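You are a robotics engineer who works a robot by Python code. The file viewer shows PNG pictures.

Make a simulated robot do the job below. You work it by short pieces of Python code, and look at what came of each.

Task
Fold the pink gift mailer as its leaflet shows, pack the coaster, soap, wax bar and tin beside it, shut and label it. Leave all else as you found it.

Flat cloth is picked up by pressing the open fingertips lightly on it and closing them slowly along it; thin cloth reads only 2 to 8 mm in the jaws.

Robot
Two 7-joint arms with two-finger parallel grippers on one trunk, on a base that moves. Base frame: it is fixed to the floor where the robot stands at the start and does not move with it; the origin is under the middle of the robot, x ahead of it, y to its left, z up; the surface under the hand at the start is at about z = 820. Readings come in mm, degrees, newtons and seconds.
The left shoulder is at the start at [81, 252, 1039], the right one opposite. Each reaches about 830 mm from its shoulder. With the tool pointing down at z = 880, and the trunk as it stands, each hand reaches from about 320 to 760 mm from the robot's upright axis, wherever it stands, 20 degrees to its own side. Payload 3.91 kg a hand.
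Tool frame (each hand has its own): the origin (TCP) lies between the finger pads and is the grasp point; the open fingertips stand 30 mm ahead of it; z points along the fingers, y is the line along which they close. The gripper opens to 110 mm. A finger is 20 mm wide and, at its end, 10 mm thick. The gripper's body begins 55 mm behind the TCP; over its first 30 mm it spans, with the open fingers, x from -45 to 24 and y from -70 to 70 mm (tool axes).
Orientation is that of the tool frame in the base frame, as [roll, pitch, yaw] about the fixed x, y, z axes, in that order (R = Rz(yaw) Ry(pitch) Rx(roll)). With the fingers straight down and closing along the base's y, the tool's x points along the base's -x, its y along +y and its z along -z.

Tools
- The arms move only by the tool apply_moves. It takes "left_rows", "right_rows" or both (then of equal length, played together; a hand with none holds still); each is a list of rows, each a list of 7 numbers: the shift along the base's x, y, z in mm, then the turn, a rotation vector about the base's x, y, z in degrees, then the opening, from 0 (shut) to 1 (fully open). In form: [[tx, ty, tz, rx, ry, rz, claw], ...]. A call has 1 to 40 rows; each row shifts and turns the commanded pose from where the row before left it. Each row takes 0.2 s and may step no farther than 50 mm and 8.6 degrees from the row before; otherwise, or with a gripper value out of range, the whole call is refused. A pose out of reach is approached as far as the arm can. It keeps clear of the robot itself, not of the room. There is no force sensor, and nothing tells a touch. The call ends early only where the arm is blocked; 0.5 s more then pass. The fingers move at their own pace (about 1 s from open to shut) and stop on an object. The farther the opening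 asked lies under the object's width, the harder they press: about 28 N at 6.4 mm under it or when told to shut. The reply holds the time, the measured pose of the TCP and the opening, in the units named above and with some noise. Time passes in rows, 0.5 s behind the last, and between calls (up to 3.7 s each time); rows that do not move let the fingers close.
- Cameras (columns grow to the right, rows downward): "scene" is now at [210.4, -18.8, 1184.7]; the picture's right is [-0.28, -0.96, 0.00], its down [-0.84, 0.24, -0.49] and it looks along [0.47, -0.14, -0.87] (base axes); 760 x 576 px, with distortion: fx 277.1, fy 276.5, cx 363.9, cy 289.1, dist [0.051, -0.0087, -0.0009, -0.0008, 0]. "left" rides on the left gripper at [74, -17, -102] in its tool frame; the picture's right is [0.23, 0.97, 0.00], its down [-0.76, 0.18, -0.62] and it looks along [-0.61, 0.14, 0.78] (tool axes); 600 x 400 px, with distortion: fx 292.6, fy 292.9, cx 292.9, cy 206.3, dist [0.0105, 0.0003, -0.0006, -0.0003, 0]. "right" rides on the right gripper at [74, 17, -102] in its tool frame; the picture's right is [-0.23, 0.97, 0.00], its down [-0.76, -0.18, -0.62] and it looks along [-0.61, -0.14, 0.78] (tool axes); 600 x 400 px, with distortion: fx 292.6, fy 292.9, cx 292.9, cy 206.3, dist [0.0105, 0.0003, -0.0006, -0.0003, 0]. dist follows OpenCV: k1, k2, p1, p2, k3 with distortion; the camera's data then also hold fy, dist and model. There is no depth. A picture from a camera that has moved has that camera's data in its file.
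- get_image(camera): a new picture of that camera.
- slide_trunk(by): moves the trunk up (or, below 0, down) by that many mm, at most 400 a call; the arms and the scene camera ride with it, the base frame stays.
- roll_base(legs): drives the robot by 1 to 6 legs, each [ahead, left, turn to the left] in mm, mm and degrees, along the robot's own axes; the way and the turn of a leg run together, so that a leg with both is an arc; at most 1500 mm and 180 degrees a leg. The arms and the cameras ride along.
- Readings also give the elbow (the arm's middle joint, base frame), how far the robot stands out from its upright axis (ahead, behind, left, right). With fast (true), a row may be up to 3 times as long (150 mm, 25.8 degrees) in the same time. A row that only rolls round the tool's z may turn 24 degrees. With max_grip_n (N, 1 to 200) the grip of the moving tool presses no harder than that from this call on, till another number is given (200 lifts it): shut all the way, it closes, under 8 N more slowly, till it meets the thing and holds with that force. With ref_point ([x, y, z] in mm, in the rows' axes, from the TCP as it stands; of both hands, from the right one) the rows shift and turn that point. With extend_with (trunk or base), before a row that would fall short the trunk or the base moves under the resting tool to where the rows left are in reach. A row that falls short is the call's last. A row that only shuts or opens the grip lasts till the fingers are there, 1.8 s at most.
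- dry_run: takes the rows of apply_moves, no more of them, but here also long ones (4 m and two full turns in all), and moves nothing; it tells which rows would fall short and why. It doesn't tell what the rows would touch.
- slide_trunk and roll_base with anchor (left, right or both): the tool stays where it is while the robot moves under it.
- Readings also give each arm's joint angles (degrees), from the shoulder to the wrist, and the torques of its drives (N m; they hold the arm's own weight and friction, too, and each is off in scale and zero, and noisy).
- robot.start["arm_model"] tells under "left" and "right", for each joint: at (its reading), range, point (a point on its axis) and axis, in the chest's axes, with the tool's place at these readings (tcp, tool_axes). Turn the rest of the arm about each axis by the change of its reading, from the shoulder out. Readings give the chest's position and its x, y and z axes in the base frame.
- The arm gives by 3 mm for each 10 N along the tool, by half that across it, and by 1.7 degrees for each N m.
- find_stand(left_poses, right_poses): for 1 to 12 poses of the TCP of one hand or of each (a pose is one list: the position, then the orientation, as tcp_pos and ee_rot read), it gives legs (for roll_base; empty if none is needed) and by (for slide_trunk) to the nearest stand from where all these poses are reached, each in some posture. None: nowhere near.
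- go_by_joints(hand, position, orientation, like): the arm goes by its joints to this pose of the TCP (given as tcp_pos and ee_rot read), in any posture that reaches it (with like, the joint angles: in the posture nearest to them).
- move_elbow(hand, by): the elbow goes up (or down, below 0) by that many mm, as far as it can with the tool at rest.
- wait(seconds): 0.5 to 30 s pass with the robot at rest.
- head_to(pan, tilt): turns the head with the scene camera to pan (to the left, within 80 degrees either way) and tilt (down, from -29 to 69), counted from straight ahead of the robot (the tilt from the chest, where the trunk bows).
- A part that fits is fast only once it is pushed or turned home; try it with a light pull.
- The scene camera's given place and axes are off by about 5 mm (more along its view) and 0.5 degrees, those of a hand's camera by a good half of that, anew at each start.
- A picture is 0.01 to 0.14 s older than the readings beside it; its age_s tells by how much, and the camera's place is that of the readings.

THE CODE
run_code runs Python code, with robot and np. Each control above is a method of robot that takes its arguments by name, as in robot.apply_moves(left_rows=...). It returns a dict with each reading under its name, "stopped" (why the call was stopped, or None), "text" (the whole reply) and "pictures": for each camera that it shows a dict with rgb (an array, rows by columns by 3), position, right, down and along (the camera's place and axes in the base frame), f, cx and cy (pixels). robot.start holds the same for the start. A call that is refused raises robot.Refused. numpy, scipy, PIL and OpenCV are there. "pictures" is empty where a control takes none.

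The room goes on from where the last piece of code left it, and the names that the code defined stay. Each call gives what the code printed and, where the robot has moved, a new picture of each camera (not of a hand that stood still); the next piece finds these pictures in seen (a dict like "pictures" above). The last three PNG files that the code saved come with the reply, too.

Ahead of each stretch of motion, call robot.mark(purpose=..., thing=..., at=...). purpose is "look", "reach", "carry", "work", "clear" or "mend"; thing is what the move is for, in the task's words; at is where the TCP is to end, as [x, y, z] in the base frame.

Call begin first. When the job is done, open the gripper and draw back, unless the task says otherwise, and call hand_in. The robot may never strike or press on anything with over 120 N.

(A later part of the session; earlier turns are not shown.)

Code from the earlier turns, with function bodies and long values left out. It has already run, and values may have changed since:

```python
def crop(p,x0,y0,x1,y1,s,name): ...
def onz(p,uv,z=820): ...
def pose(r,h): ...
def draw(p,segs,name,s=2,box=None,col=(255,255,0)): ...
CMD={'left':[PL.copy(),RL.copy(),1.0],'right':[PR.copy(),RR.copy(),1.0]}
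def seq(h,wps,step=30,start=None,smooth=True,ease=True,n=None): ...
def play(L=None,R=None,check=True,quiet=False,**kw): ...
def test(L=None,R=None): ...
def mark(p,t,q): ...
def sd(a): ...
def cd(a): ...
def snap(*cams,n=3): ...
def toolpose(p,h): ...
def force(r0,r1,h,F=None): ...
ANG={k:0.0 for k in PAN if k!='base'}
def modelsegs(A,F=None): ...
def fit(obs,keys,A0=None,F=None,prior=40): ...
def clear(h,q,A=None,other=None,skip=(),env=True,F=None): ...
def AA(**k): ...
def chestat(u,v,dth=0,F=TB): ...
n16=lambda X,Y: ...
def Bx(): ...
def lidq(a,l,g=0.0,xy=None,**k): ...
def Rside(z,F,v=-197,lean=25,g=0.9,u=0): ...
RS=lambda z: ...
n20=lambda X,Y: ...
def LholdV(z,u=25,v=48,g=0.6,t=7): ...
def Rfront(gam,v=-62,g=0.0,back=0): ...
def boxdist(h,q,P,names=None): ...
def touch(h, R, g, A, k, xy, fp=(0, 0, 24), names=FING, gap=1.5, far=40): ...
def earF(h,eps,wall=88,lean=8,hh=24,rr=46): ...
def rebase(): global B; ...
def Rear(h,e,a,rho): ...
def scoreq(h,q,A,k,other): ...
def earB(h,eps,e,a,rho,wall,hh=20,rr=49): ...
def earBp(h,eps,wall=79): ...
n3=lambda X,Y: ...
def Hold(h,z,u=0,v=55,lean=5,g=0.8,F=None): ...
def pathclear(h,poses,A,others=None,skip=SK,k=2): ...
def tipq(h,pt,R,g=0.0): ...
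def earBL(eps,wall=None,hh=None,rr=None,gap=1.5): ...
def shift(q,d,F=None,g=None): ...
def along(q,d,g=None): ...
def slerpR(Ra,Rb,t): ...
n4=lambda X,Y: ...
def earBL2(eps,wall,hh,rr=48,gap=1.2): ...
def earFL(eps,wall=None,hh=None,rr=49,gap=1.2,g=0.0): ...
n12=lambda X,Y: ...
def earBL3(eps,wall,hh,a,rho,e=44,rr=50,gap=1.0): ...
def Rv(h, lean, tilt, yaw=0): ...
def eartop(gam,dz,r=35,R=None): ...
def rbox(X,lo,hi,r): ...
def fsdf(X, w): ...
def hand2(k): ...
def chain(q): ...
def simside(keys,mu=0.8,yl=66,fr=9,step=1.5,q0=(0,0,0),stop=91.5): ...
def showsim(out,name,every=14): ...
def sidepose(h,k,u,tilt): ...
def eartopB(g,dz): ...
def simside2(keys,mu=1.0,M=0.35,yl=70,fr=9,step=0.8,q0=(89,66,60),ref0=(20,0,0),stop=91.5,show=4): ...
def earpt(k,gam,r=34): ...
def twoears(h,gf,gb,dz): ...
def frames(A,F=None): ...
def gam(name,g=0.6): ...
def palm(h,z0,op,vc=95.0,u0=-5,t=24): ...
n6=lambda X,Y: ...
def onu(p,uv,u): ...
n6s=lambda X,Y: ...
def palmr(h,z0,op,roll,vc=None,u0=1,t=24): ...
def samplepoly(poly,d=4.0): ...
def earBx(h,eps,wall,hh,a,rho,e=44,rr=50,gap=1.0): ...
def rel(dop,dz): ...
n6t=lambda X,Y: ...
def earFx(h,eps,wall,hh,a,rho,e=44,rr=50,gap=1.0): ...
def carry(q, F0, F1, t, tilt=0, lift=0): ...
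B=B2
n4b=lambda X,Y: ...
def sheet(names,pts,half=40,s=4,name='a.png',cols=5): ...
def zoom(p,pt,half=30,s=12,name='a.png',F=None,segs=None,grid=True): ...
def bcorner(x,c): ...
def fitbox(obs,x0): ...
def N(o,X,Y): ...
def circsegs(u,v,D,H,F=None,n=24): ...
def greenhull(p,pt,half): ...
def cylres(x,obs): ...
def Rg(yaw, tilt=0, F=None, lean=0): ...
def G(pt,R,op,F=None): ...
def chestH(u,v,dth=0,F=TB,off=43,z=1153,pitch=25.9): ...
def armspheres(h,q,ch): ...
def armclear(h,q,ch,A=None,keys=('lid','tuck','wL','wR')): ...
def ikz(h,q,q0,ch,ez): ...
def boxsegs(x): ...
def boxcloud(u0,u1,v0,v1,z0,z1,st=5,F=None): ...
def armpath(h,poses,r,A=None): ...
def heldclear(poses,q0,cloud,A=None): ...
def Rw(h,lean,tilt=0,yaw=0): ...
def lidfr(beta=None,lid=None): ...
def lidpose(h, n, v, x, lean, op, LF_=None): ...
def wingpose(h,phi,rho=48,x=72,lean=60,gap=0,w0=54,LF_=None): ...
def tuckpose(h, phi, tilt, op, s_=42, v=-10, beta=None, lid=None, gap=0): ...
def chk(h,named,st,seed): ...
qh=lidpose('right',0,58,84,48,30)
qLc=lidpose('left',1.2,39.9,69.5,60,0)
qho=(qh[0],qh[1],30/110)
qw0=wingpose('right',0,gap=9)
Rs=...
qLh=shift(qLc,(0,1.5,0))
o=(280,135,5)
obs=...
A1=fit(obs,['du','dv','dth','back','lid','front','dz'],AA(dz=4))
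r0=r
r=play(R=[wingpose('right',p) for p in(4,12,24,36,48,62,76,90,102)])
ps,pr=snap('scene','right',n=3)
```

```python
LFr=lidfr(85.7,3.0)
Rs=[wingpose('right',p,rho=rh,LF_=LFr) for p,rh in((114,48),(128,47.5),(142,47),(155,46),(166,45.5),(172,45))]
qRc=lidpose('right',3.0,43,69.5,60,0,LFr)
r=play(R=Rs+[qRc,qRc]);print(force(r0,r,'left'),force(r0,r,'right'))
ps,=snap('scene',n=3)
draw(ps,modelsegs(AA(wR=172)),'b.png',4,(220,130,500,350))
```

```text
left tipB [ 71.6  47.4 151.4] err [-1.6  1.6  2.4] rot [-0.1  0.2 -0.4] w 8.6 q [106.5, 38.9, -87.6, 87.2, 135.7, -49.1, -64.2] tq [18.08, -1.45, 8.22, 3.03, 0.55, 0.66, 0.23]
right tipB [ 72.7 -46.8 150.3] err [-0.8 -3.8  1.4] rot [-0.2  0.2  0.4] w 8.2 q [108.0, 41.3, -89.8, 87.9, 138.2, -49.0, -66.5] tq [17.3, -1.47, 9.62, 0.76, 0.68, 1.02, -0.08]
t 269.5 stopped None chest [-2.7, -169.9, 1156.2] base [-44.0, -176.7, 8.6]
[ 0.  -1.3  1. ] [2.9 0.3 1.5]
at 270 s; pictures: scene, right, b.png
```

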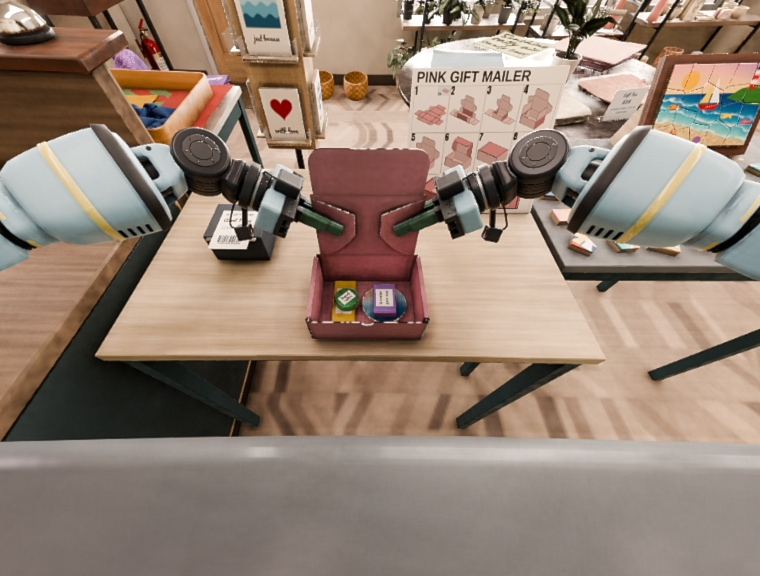

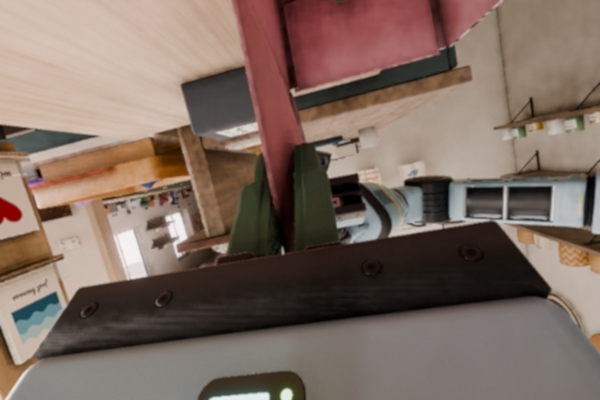

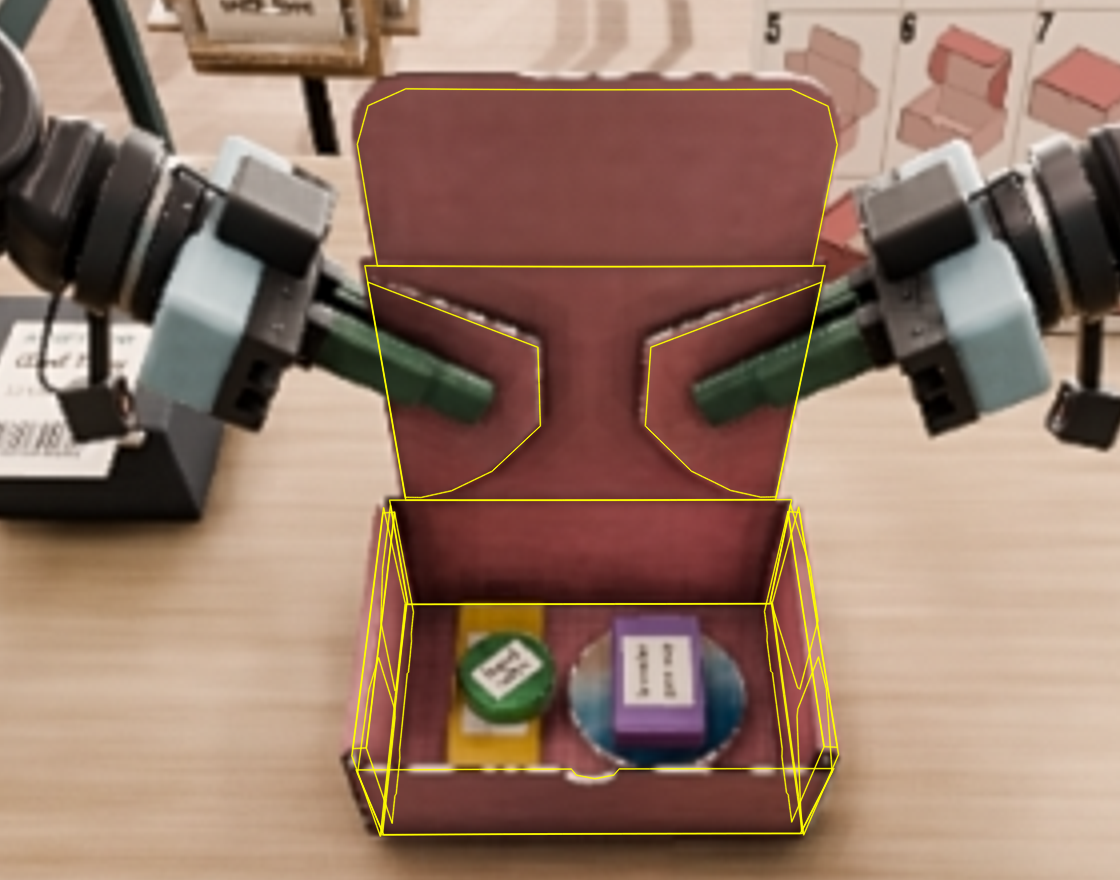

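```python
Ls=[wingpose('left',p,rho=45,LF_=LFr) for p in(169,160,149,138,127,117,108,100,93,86,78)]
mark('clear','mailer lid: left wing',Ls[-1])
r=play(L=Ls)
ps,pl,pr=snap('scene','left','right',n=3)
draw(ps,modelsegs(AA(wR=172,wL=97)),'b.png',4,(220,130,500,350));draw(pl,modelsegs(AA(wR=172,wL=97)),'a.png',2)
```

```text
left tipB [ 66.8 107.1 149.9] err [-0.3 -1.   0.7] rot [-0. -0.  0.] w 54.1 q [105.0, 47.3, -85.9, 90.5, 136.8, -51.7, -67.4] tq [18.39, 1.13, 9.35, 1.61, 0.63, 0.53, 0.1]
right tipB [ 73.1 -42.6 150.8] err [-0.7  0.4  1.7] rot [ 0.1 -0.1  0.2] w 8.3 q [107.8, 41.2, -89.8, 88.2, 138.0, -48.1, -66.6] tq [16.31, 1.49, 7.6, 0.11, 0.05, 0.16, -0.06]
t 272.3 stopped None chest [-2.6, -169.6, 1156.5] base [-44.0, -176.7, 8.6]
at 272 s; pictures: scene, left, b.png, a.png
```

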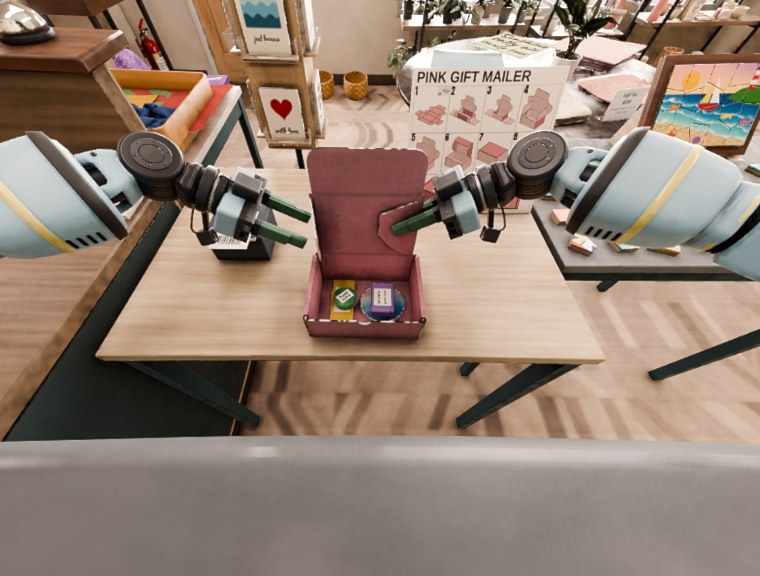

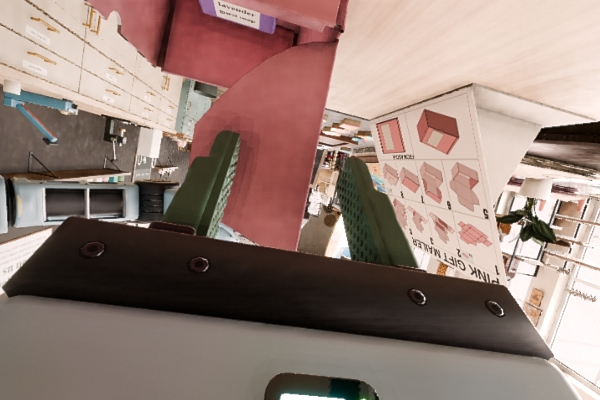

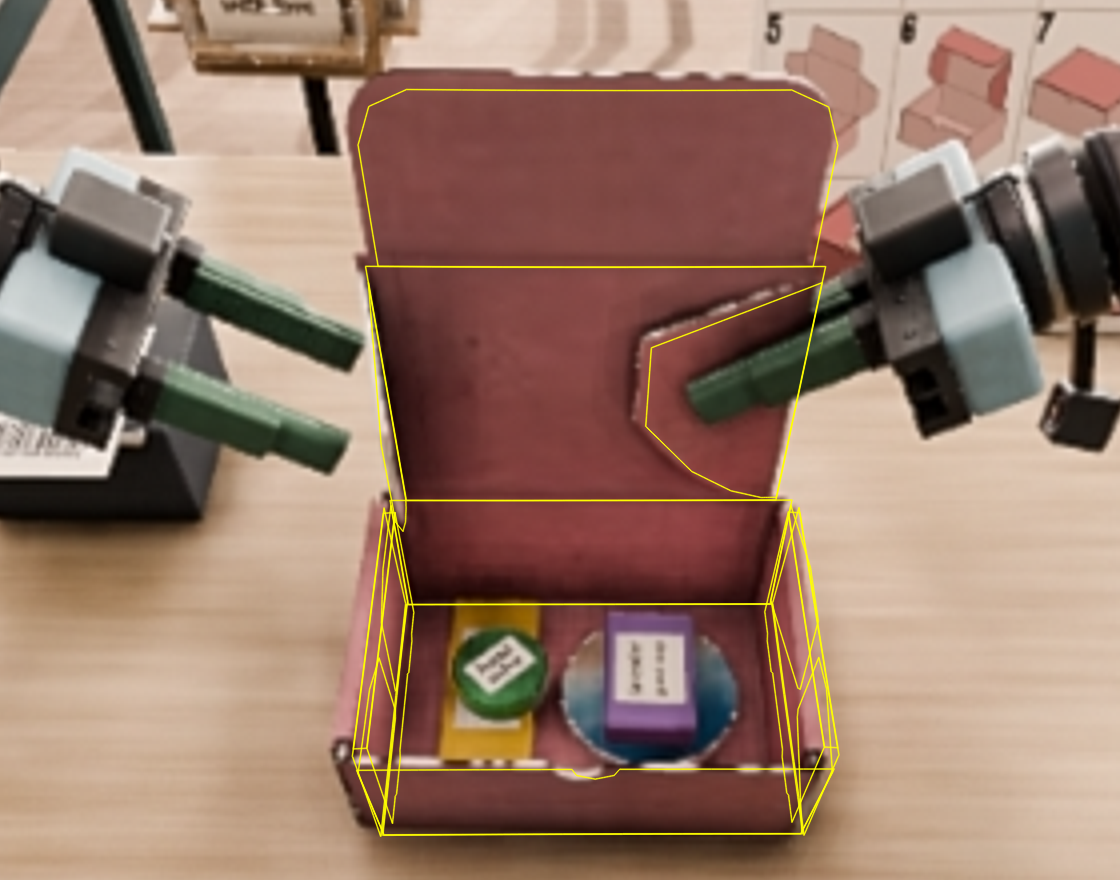

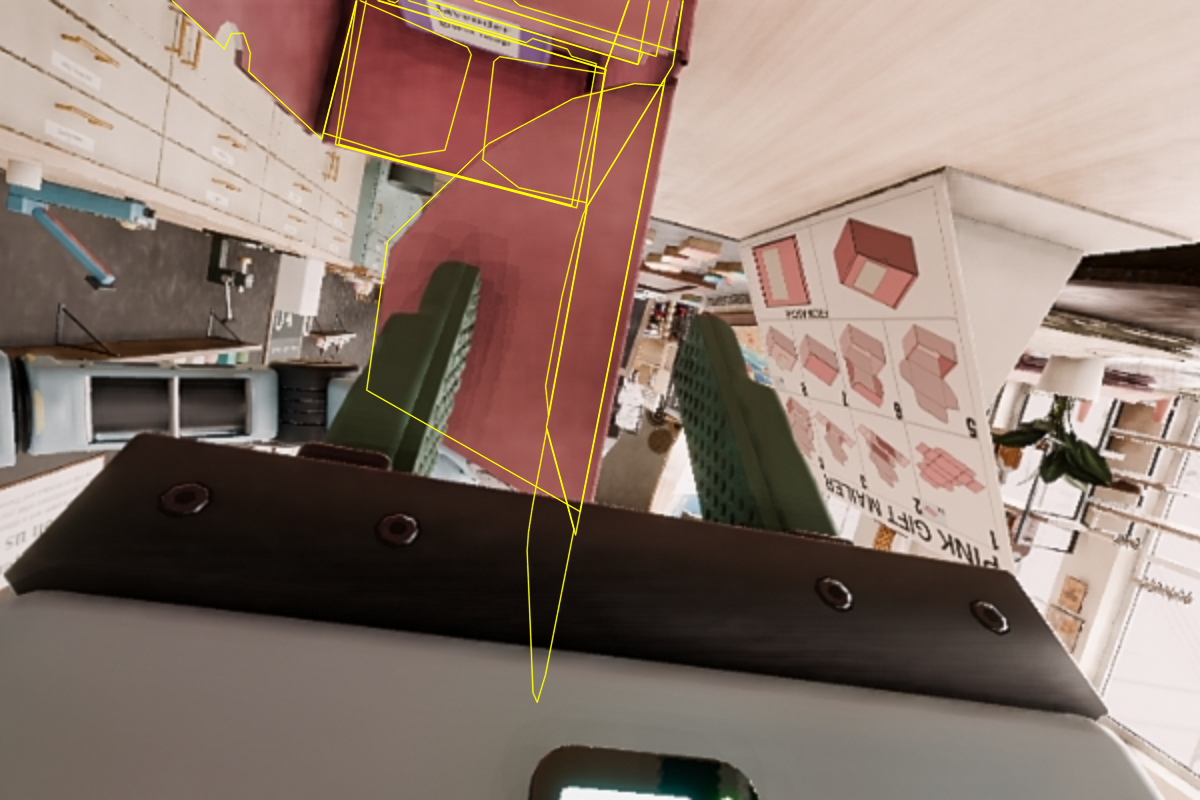

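```python
crop(ps,280,135,495,350,5,'a.png');gam('a.png',0.7);SE,LE2,RE2=ps,pl,pr
```

```text
at 272 s; pictures: a.png
```

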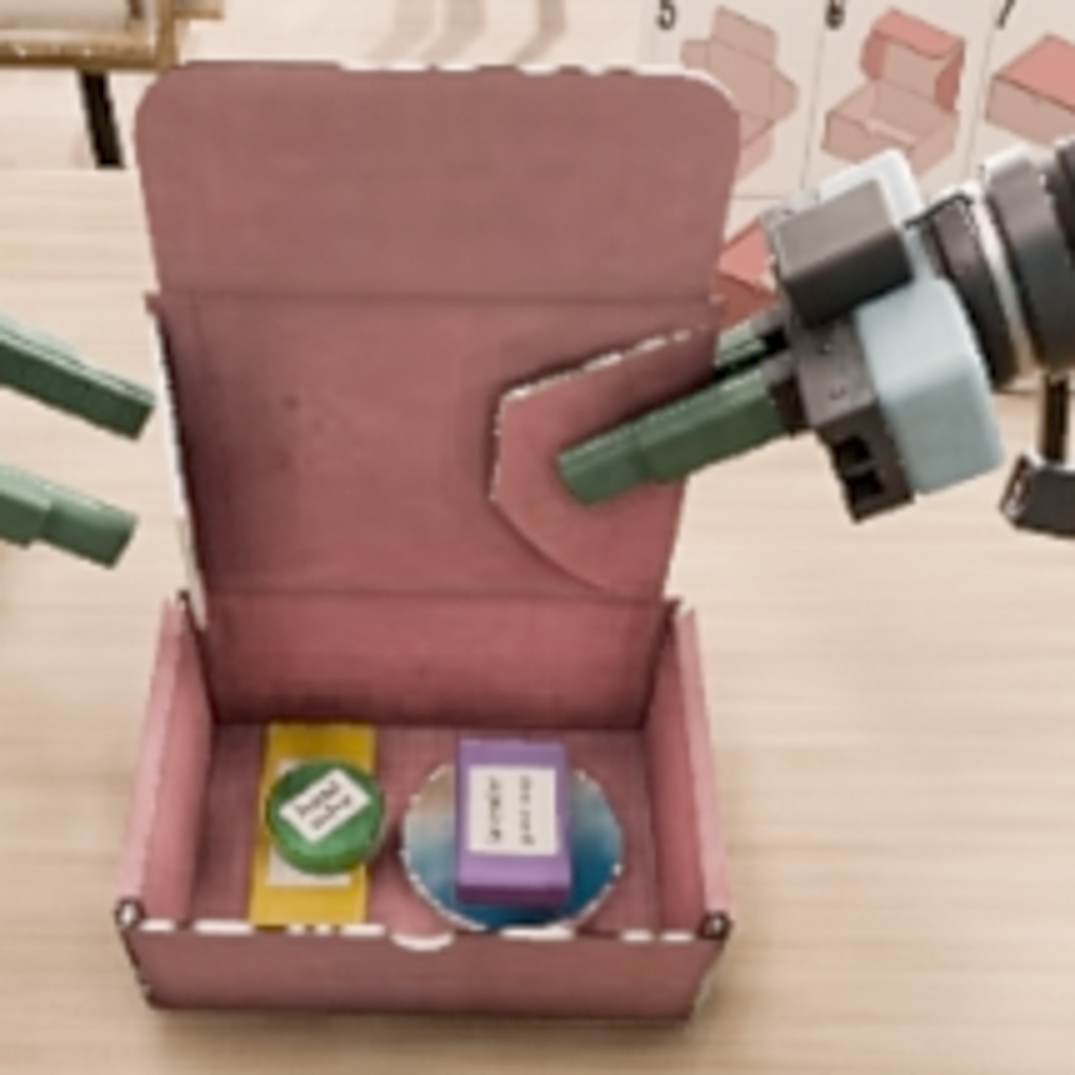

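```python
obs=[(ps,'lid',(133,92),N(o,146,294)),(ps,'lid',(133,-92),N(o,724,298)),(ps,'front',(78.5,-97.5),N(o,135,927)),(ps,'front',(78.5,97.5),N(o,707,939)),
(ps,'base',(68,94.5),N(o,215,722)),(ps,'base',(68,-94.5),N(o,643,729)),(ps,'back',(78.5,100),N(o,180,590)),(ps,'back',(78.5,-100),N(o,679,598)),(ps,'wL',(69,-57.5),N(o,203,627))]
A1=fit(obs,['du','dv','dth','back','lid','front','wL','dz'],AA(dz=3,wL=98))
ANG.update(du=A1['du'],dv=A1['dv'],dth=A1['dth'],back=86,lid=3.0,wL=99,wR=172,front=84.3);rebase()
print('right tip in B',B.l(pose(r,'right')[0]+pose(r,'right')[1]@[0,0,30]),lidfr())
VT=-36
qt0=tuckpose('left',0,10,56,44,VT,gap=16)
Ls=seq('left',[tipq('left',(92,132,160),Rw('left',58,0),54/110),tipq('left',(134,122,205),Rw('left',42,4),55/110),tipq('left',(138,50,252),Rw('left',14,9),56/110),qt0],n=14)
pathclear('left',Ls,ANG,others=[qRc],skip=());armpath('left',Ls,r)
PH=(6,16,28,40,52,64,76,86,93)
Ts=[tuckpose('left',p,np.interp(p,[0,60,93],[10,4,0]),56,44,VT) for p in PH]
pathclear('left',Ts,[AA(tuck=p) for p in PH],others=[qRc],skip=(),k=4)
print(clear('right',qRc,AA(tuck=96),skip=('wR','lid'))[:4])
test(L=Ls+Ts)
```

```text
{'du': 2.7, 'dv': 5.1, 'dth': -1.3, 'back': 86.4, 'lid': 1.8, 'front': 83.3, 'wL': 103.2, 'dz': 1.5} res [[0.1, 0.3], [-0.4, 1.2], [-0.5, 0.1], [1.7, -0.3], [-0.1, -0.0], [-0.2, -0.0], [-0.2, -0.0], [0.5, 0.0], [-0.1, -2.7]]
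B [13.4 -4.3  0. ] -1.0
right tip in B [ 71.41309499 -46.09282005 150.75848556] (array([74.77588319,  0.        , 79.50877795]), array([0.01745241, 0.        , 0.9998477 ]), array([-0.9998477 ,  0.        ,  0.01745241]), -1.0)
0 [ 70. 114. 151.] 0.49 [(21.8, 'f-tip', 'wL'), (27.6, 'f+tip', 'lid')]
1 [ 86. 130. 157.] 0.49 [(35.3, 'f-tip', 'wL'), (37.1, 'f-tip', 'lid')]
2 [104. 131. 168.] 0.49 [(32.9, 'f-tip', 'lid'), (32.9, 'f-tip', 'wL')]
3 [122. 127. 187.] 0.5 [(29.2, 'f-tip', 'lid'), (29.2, 'f-tip', 'wL')]
4 [133. 122. 204.] 0.5 [(29.6, 'f-tip', 'lid'), (29.7, 'f-tip', 'wL')]
5 [137. 116. 216.] 0.5 [(27.6, 'f-tip', 'lid'), (30.1, 'f-tip', 'tuck')]
6 [139. 103. 227.] 0.5 [(24.4, 'f-', 'tuck'), (24.4, 'f-tip', 'tuck')]
7 [139.  87. 238.] 0.51 [(13.7, 'f-', 'tuck'), (20.1, 'f-tip', 'tuck')]
8 [138.  68. 246.] 0.51 [(10.7, 'f-', 'tuck'), (19.2, 'f-tip', 'tuck')]
9 [138.  48. 252.] 0.51 [(10.1, 'f-', 'tuck'), (18.3, 'f-tip', 'tuck')]
10 [137.  25. 257.] 0.51 [(9.6, 'f-', 'tuck'), (17.0, 'f-tip', 'tuck')]
11 [135.  -2. 261.] 0.51 [(8.3, 'f-', 'tuck'), (15.1, 'f-tip', 'tuck')]
12 [133. -25. 262.] 0.51 [(6.7, 'f-', 'tuck'), (13.3, 'f-tip', 'tuck')]
13 [132. -36. 263.] 0.51 [(5.9, 'f-', 'tuck'), (12.5, 'f-tip', 'tuck')]
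[(0.0, 174.1), (0.0, 187.9), (0.0, 183.3), (0.0, 176.1), (0.0, 171.3), (0.0, 163.9), (0.0, 154.5), (0.0, 148.3), (0.0, 144.4), (0.0, 142.1), (0.0, 147.0), (0.0, 144.0), (0.0, 144.7), (0.0, 144.9)]
0 [112. -36. 263.] 0.51 [(-1.4, 'f-', 'tuck'), (-0.7, 'f-tip', 'tuck'), (43.6, 'f-tip', 'lid'), (58.6, 'rail', 'tuck')]
1 [104. -36. 261.] 0.51 [(-1.1, 'f-', 'tuck'), (1.5, 'f-tip', 'tuck'), (43.5, 'f-tip', 'lid'), (58.9, 'rail', 'tuck')]
2 [ 96. -36. 257.] 0.51 [(1.5, 'f-tip', 'tuck'), (3.9, 'f-', 'tuck'), (41.6, 'f-tip', 'lid'), (60.5, 'rail', 'tuck')]
3 [ 88. -36. 251.] 0.51 [(1.5, 'f-tip', 'tuck'), (9.5, 'f-', 'tuck'), (39.4, 'f-tip', 'lid'), (56.3, 'f+tip', 'tuck')]
4 [ 82. -36. 244.] 0.51 [(1.5, 'f-tip', 'tuck'), (14.9, 'f-', 'tuck'), (37.4, 'f-tip', 'lid'), (46.7, 'f+tip', 'lid')]
5 [ 76. -36. 236.] 0.51 [(1.4, 'f-tip', 'tuck'), (19.4, 'f-', 'tuck'), (35.7, 'f-tip', 'lid'), (36.7, 'f+tip', 'lid')]
6 [ 73. -36. 226.] 0.51 [(1.2, 'f-tip', 'tuck'), (23.0, 'f-', 'tuck'), (27.9, 'f+tip', 'lid'), (27.9, 'f+tip', 'tuck')]
7 [ 71. -36. 218.] 0.51 [(0.9, 'f-tip', 'tuck'), (23.0, 'f+tip', 'lid'), (23.0, 'f+tip', 'tuck'), (25.1, 'f-', 'tuck')]
8 [ 61. -36. 212.] 0.51 [(0.9, 'f-tip', 'tuck'), (12.0, 'f+tip', 'lid'), (12.0, 'f+tip', 'tuck'), (25.8, 'f-', 'tuck')]
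[(21.0, 'rail', 'tuck'), (22.4, 'f+', 'tuck'), (23.8, 'f-', 'tuck'), (30.8, 'plug', 'tuck')]
23 every row is in reach
at 272 s; pictures: scene
```

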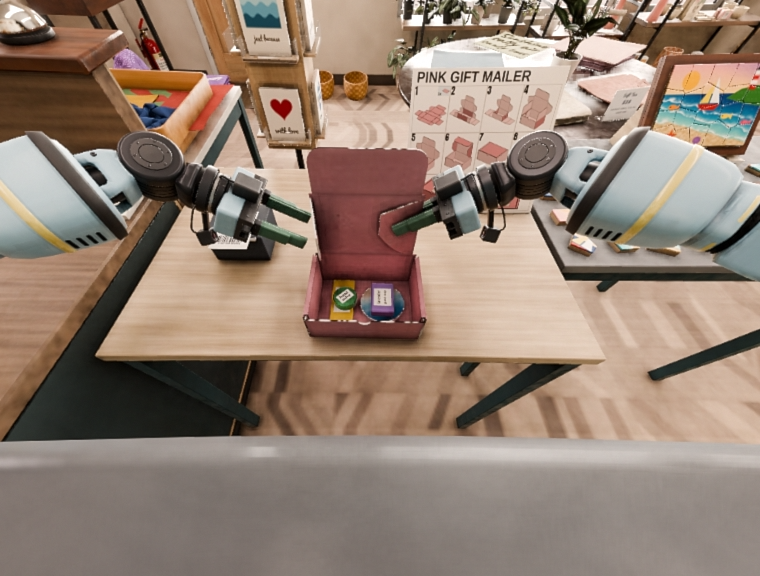

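```python
def tuckpose(h,phi,tilt,op,s_=44,v=-10,beta=None,lid=None,gap=0):
    H,X,Nn,th=lidfr(beta,lid);e=X*cd(phi)+Nn*sd(phi);m=X*sd(phi)-Nn*cd(phi)
    R=Rw(h,0,tilt);Rl=B.R.T@R;z=Rl[:,2];yb=np.cross([0,1,0],z);yb=yb if yb[0]>0 else -yb
    C=H+X*133+m*(1.2+gap)+[0,v,0]
    inner=C+e*s_ if (yb@m)<=0 else C+e*(s_+10)+yb*10
    return tipq(h,inner+yb*op/2,R,op/110)
qt0=tuckpose('left',0,10,56,42,VT,gap=15)
Ls=seq('left',[tipq('left',(92,132,162),Rw('left',58,0),54/110),tipq('left',(135,122,210),Rw('left',42,4),55/110),tipq('left',(138,50,258),Rw('left',14,9),56/110),qt0],n=14)
PH=(3,12,24,36,48,60,72,82,89)
Ts=[tuckpose('left',p,np.interp(p,[0,60,93],[10,4,0]),56,np.interp(p,[0,60],[42,44]),VT) for p in PH]
print(min(clear('left',q,ANG,other=qRc)[0] for q in Ls))
mark('reach','mailer tuck flap',qt0);r=play(L=Ls,quiet=True);r0=r
if r is not None:
    mark('work','mailer tuck flap folded',Ts[-1]);r=play(L=Ts);print(force(r0,r,'left'),force(r0,r,'right'))
    ps,pl,pr=snap('scene','left','right',n=3)
    draw(ps,modelsegs(AA(tuck=89)),'b.png',4,(220,130,500,350));draw(pl,modelsegs(AA(tuck=89)),'a.png',2)
```

```text
(7.5, 'f-', 'tuck')
left tipB [ 60.8 -35.2 220.2] err [-0.5  0.8  4.3] rot [ 0.1 -0.2 -0.1] w 54.8 q [137.4, -1.2, -104.8, 64.3, 115.5, -86.4, -29.1] tq [18.25, 1.88, 6.66, -1.44, 0.33, 0.34, 0.08]
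right tipB [ 70.  -47.7 150.1] err [-2.1 -1.3  1. ] rot [ 0.1 -0.5  0.3] w 8.3 q [107.5, 41.2, -89.7, 88.2, 138.0, -48.2, -67.1] tq [16.27, 2.33, 7.98, -0.79, 0.05, 0.71, 0.17]
t 277.6 stopped None chest [-1.9, -168.6, 1157.2] base [-44.0, -176.7, 8.6]
[-2.1 -2.2 -2.3] [2.5 0.7 0.1]
at 278 s; pictures: scene, left, b.png, a.png
```

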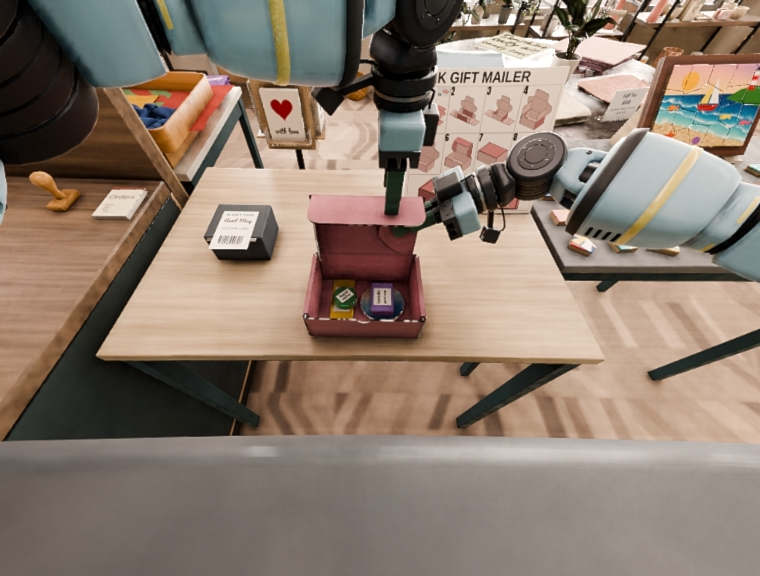

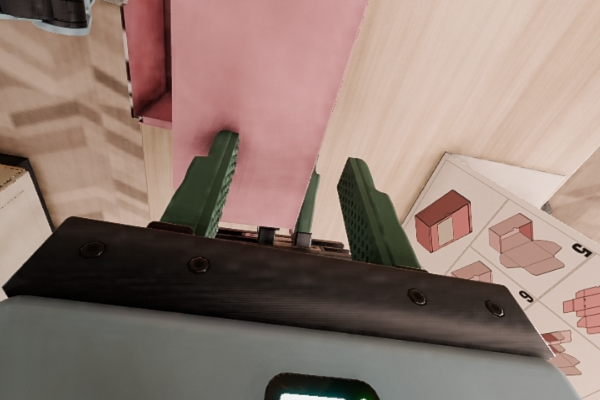

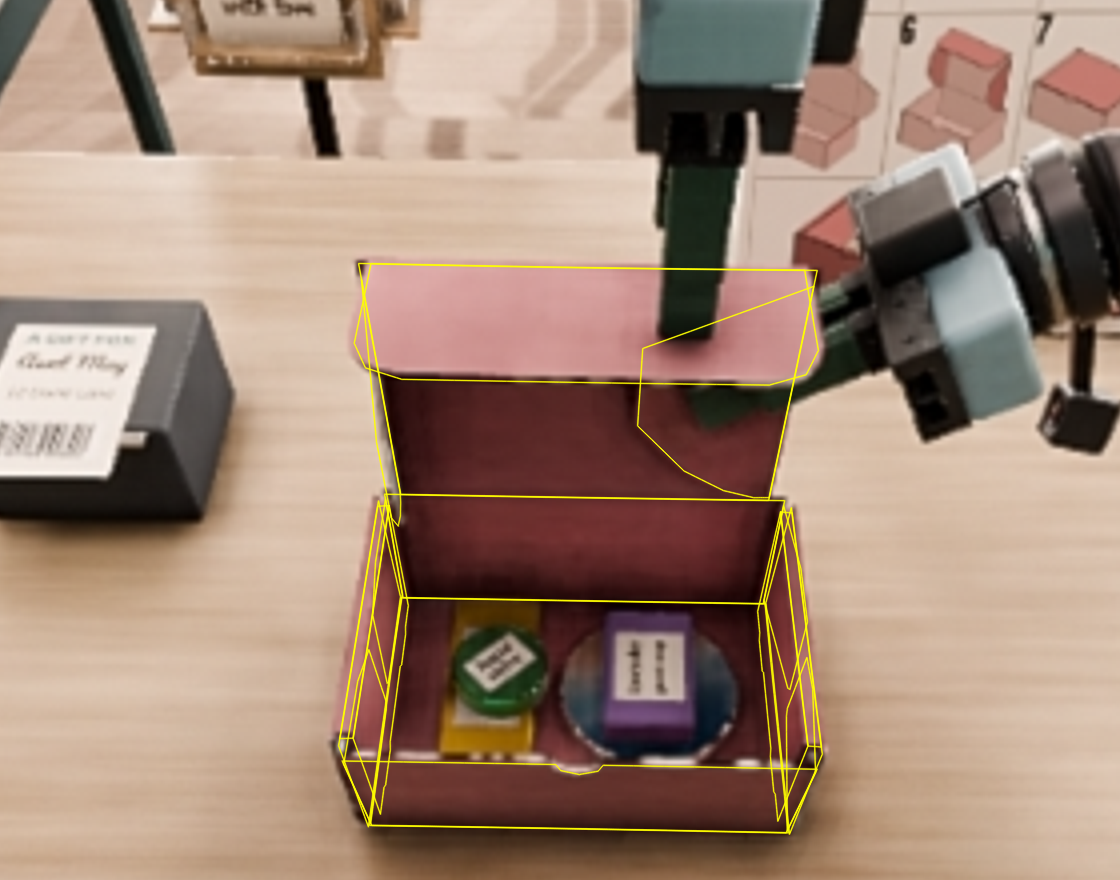

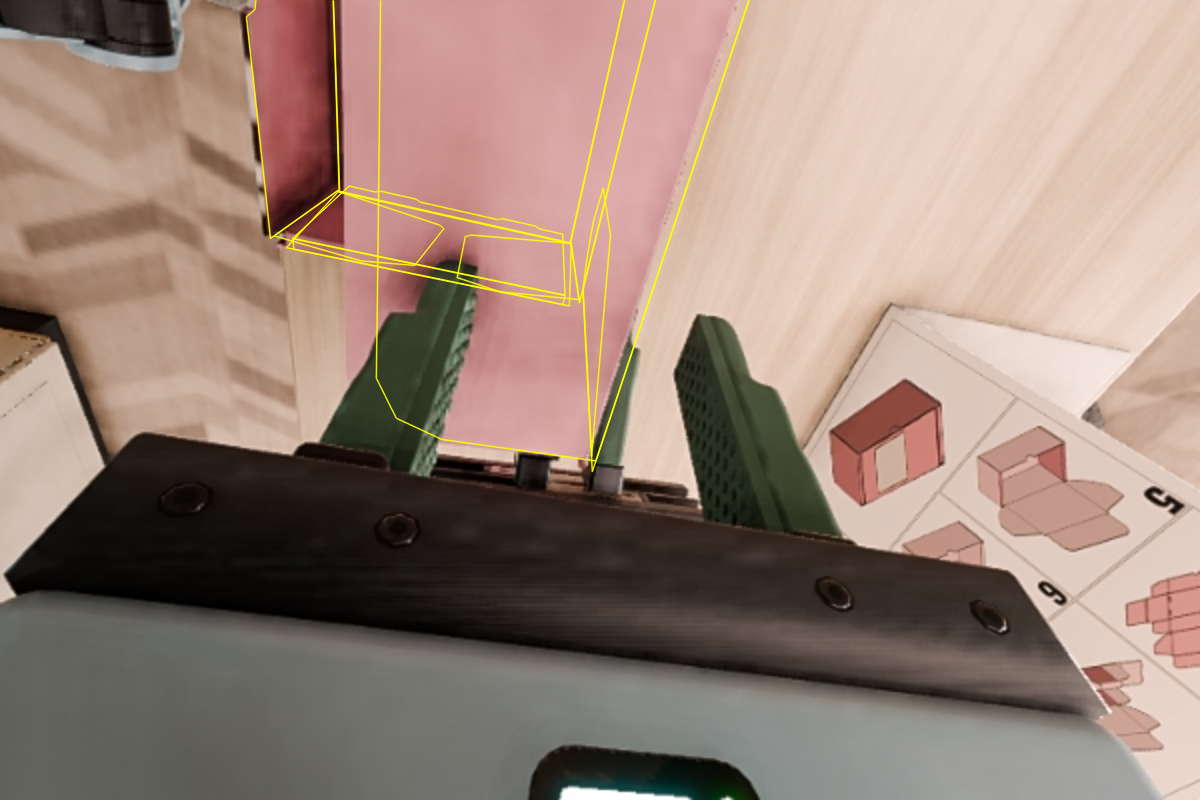

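```python
LFr=lidfr(86,3.6);qLt=tuple(CMD['left']);ANG.update(tuck=85)
PW=(169,160,149,138,127,117,108,100,93,86,78)
Rs=[wingpose('right',p,rho=45,LF_=LFr) for p in PW]
pathclear('right',Rs[::2],[AA(wR=max(p,99)) for p in PW[::2]],others=[qLt],skip=('wR',),k=3)
qstop=tipq('right',(78.5+71,-8,38),Rw('right',52),1.0)
Rs2=seq('right',[tipq('right',(90,-128,140),Rw('right',58),70/110),tipq('right',(150,-118,105),Rw('right',54),100/110),tipq('right',(158,-50,62),Rw('right',52),1.0),shift(qstop,(5,-2,1)),qstop],start=Rs[-1],n=13)
pathclear('right',Rs2,AA(wR=99),others=[qLt],skip=(),k=3);armpath('right',Rs+Rs2,r);test(R=Rs+Rs2)
```

```text
0 [ 70. -45. 149.] 0.12 [(0.5, 'f-', 'lid'), (0.7, 'f-tip', 'lid'), (12.0, 'f+tip', 'lid')]
1 [ 63. -54. 149.] 0.27 [(2.0, 'f-', 'lid'), (2.2, 'f-tip', 'lid'), (24.0, 'rail', 'lid')]
2 [ 59. -70. 149.] 0.39 [(4.3, 'f-', 'lid'), (4.4, 'f-tip', 'lid'), (36.0, 'f-', 'tuck')]
3 [ 58. -85. 149.] 0.44 [(6.3, 'f-tip', 'lid'), (11.0, 'f-', 'lid'), (42.0, 'f+tip', 'lid')]
4 [ 59. -96. 149.] 0.45 [(7.9, 'f-tip', 'lid'), (21.7, 'f-', 'lid'), (41.3, 'f+tip', 'lid')]
5 [  66. -108.  149.] 0.49 [(20.0, 'f-tip', 'lid'), (36.2, 'f-', 'lid'), (39.1, 'f+tip', 'lid')]
0 [  71. -114.  147.] 0.52 [(22.5, 'f+tip', 'wR'), (29.3, 'f-tip', 'lid'), (29.3, 'f-tip', 'wR')]
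1 [  83. -125.  143.] 0.6 [(31.7, 'f+tip', 'wR'), (38.2, 'f+tip', 'lid'), (48.3, 'f-tip', 'lid')]
2 [ 101. -129.  135.] 0.68 [(33.0, 'f+tip', 'wR'), (33.8, 'f+tip', 'lid'), (53.3, 'f+', 'wR')]
3 [ 125. -128.  125.] 0.76 [(30.1, 'f+tip', 'lid'), (30.1, 'f+tip', 'wR'), (47.7, 'f+tip', 'oR')]
4 [ 144. -123.  114.] 0.85 [(28.2, 'f+tip', 'lid'), (28.2, 'f+tip', 'wR'), (40.3, 'f+tip', 'oR')]
5 [ 150. -116.  102.] 0.91 [(23.1, 'f+tip', 'lid'), (23.1, 'f+tip', 'wR'), (30.1, 'f+tip', 'back')]
6 [ 152. -101.   91.] 0.94 [(15.8, 'f+tip', 'lid'), (15.8, 'f+tip', 'wR'), (17.6, 'f+tip', 'back')]
7 [154. -82.  80.] 0.96 [(10.9, 'f+', 'wR'), (11.0, 'f+', 'lid'), (15.3, 'f+', 'back')]
8 [157. -62.  69.] 0.99 [(11.3, 'f+', 'lid'), (11.3, 'f+', 'wR'), (11.8, 'f+', 'back')]
9 [159. -43.  58.] 1.0 [(12.3, 'f+', 'lid'), (12.3, 'f+', 'wR'), (12.8, 'f+', 'back')]
10 [158. -22.  46.] 1.0 [(12.0, 'f+', 'lid'), (12.1, 'f+', 'wR'), (12.5, 'f+', 'back')]
11 [155. -11.  39.] 1.0 [(9.0, 'f+', 'lid'), (9.3, 'f+', 'back'), (10.6, 'f+', 'wR')]
12 [149.  -8.  38.] 1.0 [(3.4, 'f+', 'lid'), (3.7, 'f+', 'back'), (6.1, 'rail', 'lid')]
[(0.0, 107.8), (0.0, 111.6), (0.0, 117.2), (0.0, 124.5), (0.0, 132.5), (0.0, 140.2), (0.0, 146.7), (0.0, 152.4), (0.0, 157.7), (0.0, 163.1), (0.0, 168.9), (0.0, 174.5), (0.0, 181.9), (0.0, 184.4), (0.0, 183.4), (0.0, 180.9), (0.0, 172.0), (0.0, 157.8), (0.0, 139.7), (0.0, 121.7), (0.0, 105.8), (0.0, 88.7), (0.0, 77.7), (0.0, 72.6)]
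24 every row is in reach
at 278 s; pictures: scene
```

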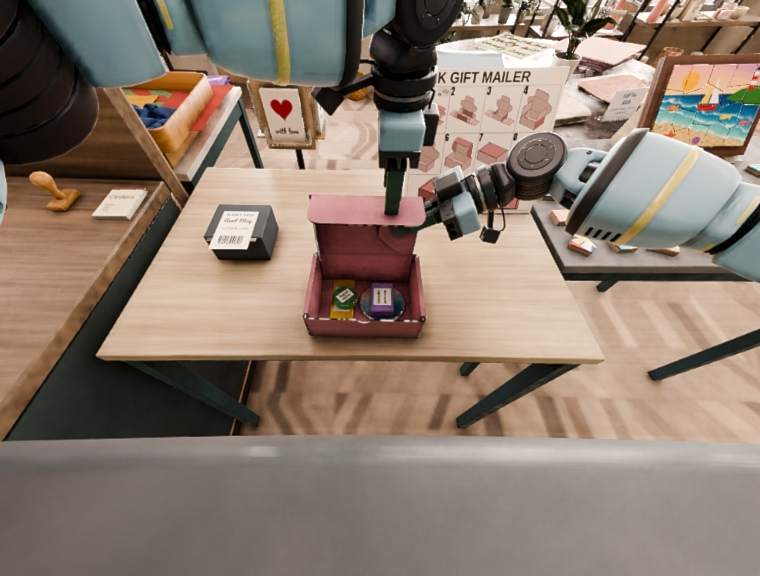

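```python
mark('clear','mailer lid: right wing',Rs[-1])
r=play(R=Rs)
ps,pl,pr=snap('scene','left','right',n=3);ANG.update(wR=99)
draw(ps,modelsegs(ANG),'b.png',4,(220,130,500,350));draw(pr,modelsegs(ANG),'a.png',2);draw(pl,modelsegs(ANG),'c.png',2)
```

```text
left tipB [ 59.4 -35.9 219. ] err [-1.8  0.1  3.1] rot [ 0.1 -0.   0. ] w 55.4 q [137.5, -1.1, -104.7, 64.6, 115.6, -86.4, -29.0] tq [18.26, 2.5, 6.36, -2.55, -0.12, 0.34, 0.08]
right tipB [  64.4 -107.9  149.9] err [-1.2  0.1  0.7] rot [ 0.2 -0.3  0.1] w 54.1 q [106.6, 49.8, -88.7, 91.3, 139.5, -50.8, -70.8] tq [16.61, 2.38, 9.49, 0.84, 0.53, 0.41, -0.12]
t 280.6 stopped None chest [-2.8, -169.5, 1155.7] base [-44.0, -176.7, 8.6]
at 281 s; pictures: scene, right, b.png, a.png, c.png
```

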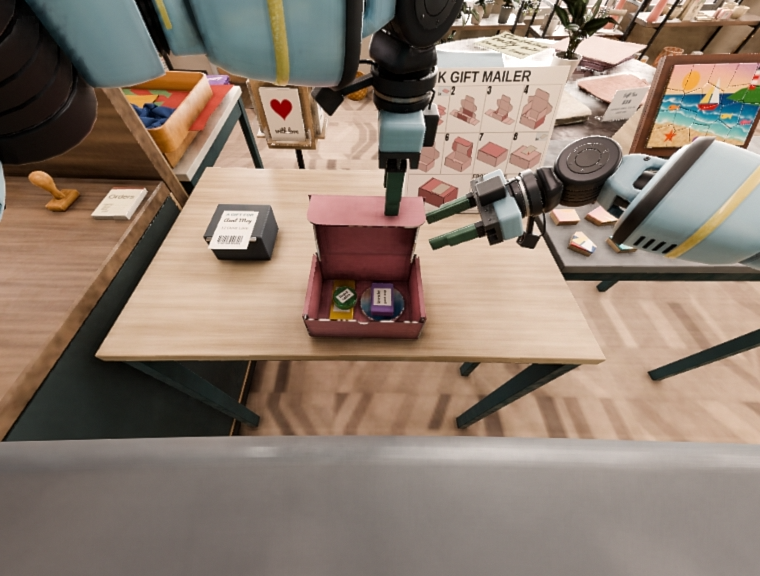

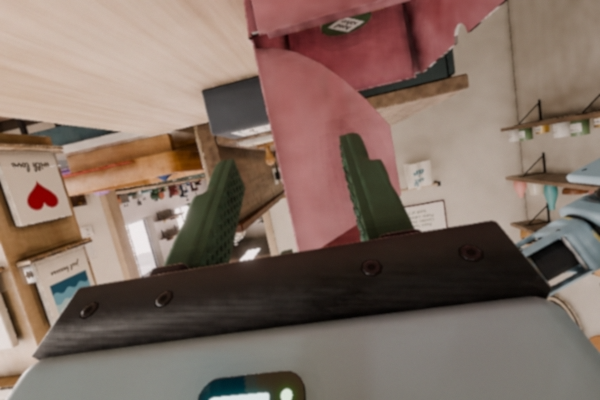

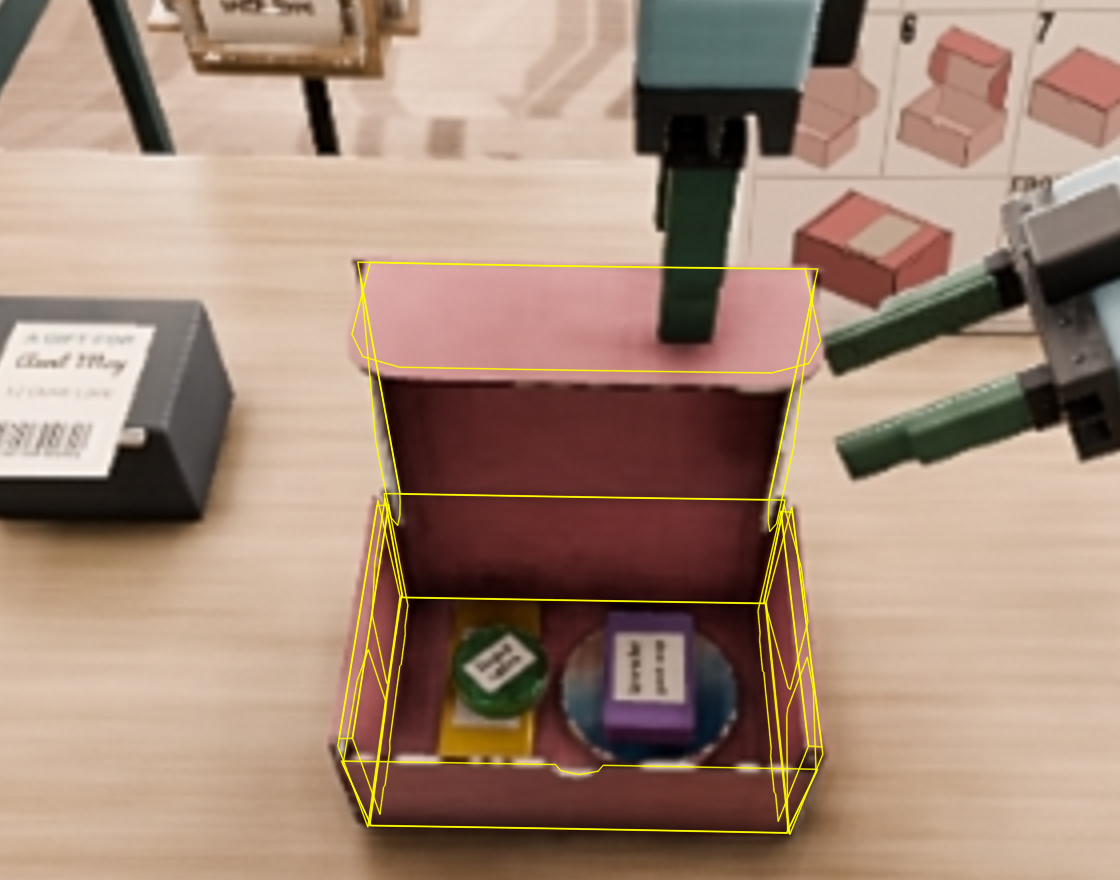

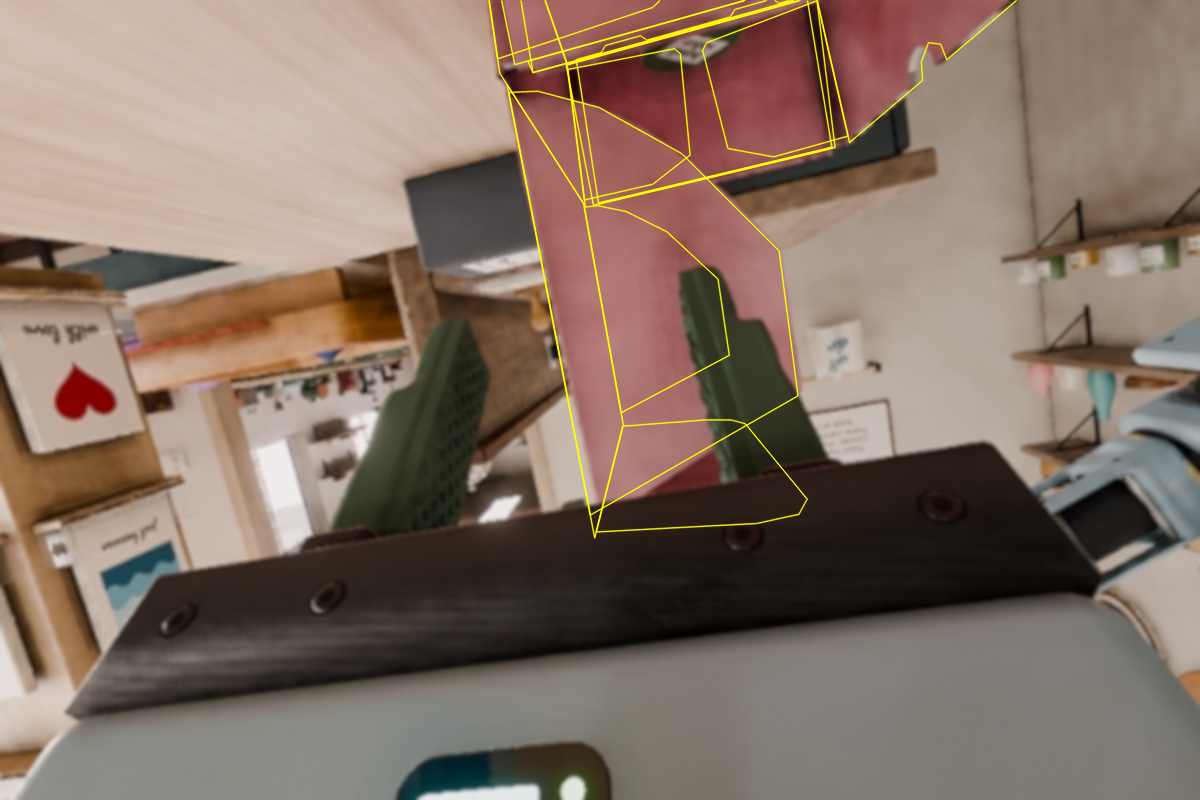

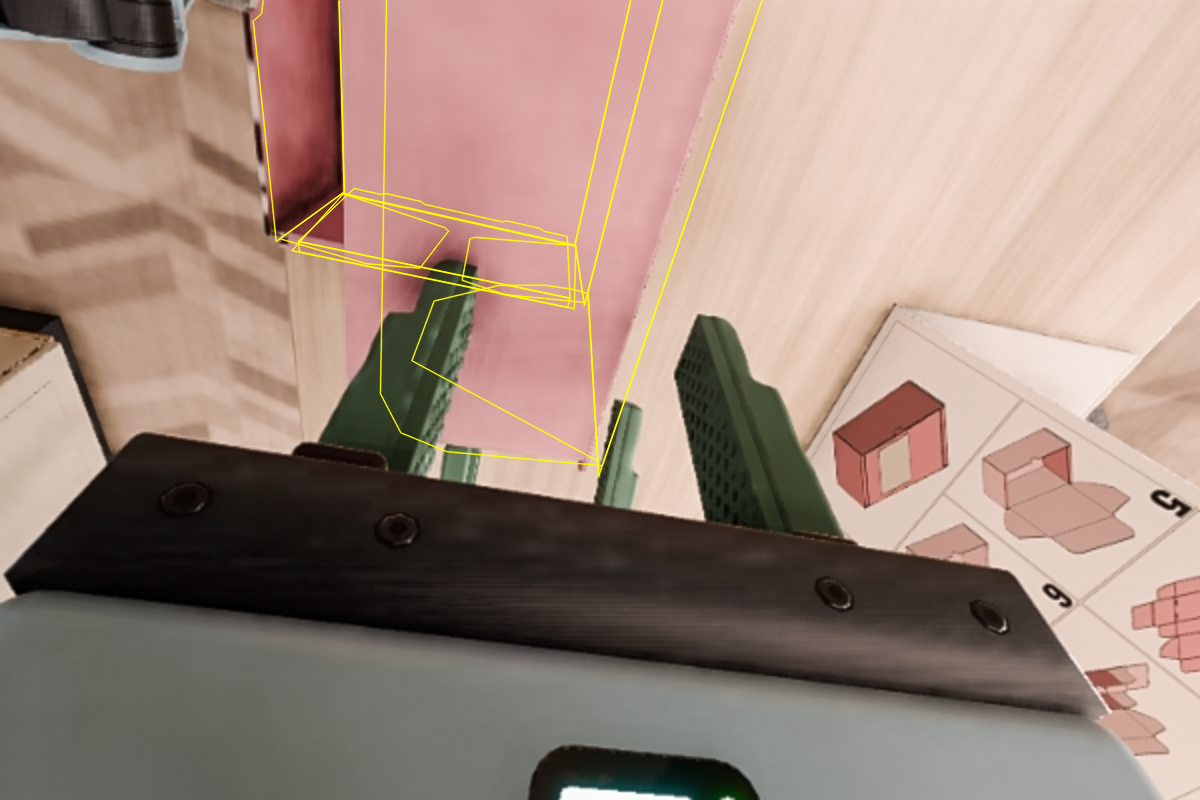

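```python
P,R=toolpose(pl,'left');tp=B.l(P+R@[0,0,30]);print('tip',tp)
for z in(216,219,222):
    print(z,np.round(B.l(onz(pl,np.array([(344.5/2,150/2),(345/2,300/2)]),820+z)),1).tolist(),np.round(B.l(onz(pl,np.array([(688/2,150/2),(640/2,300/2)]),820+z-3)),1).tolist())
mark('reach','mailer back wall (stop for closing the lid)',qstop)
r=play(R=Rs2)
ps,pl,pr=snap('scene','left','right',n=3)
draw(pr,modelsegs(ANG),'a.png',2)
```

```text
tip [ 57.92303846 -32.62637974 218.47539771]
216 [[-1.8, -4.5, 216.0], [-2.6, -42.0, 216.0]] [[72.4, 12.0, 213.0], [72.4, -26.3, 213.0]]
219 [[-0.9, -3.5, 219.0], [-1.6, -40.1, 219.0]] [[71.7, 12.7, 216.0], [71.8, -24.8, 216.0]]
222 [[0.0, -2.4, 222.0], [-0.7, -38.3, 222.0]] [[71.0, 13.3, 219.0], [71.1, -23.4, 219.0]]
left tipB [ 60.4 -36.1 219. ] err [-0.7 -0.1  3.1] rot [-0.   0.1  0.1] w 55.4 q [137.9, -1.3, -105.5, 64.2, 116.6, -86.0, -29.4] tq [18.61, 2.53, 6.14, -2.4, -0.18, 0.22, 0.04]
right tipB [148.2  -9.1  38.6] err [-1.3 -1.2  0.5] rot [ 0.2  0.1 -0.1] w 108.3 q [101.1, 21.3, -91.1, 56.8, 133.8, -52.7, -76.1] tq [21.04, 1.35, 7.72, 1.1, 0.49, 0.27, -0.05]
t 283.5 stopped None chest [-2.7, -169.6, 1155.3] base [-44.0, -176.7, 8.6]
at 284 s; pictures: scene, right, a.png
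```

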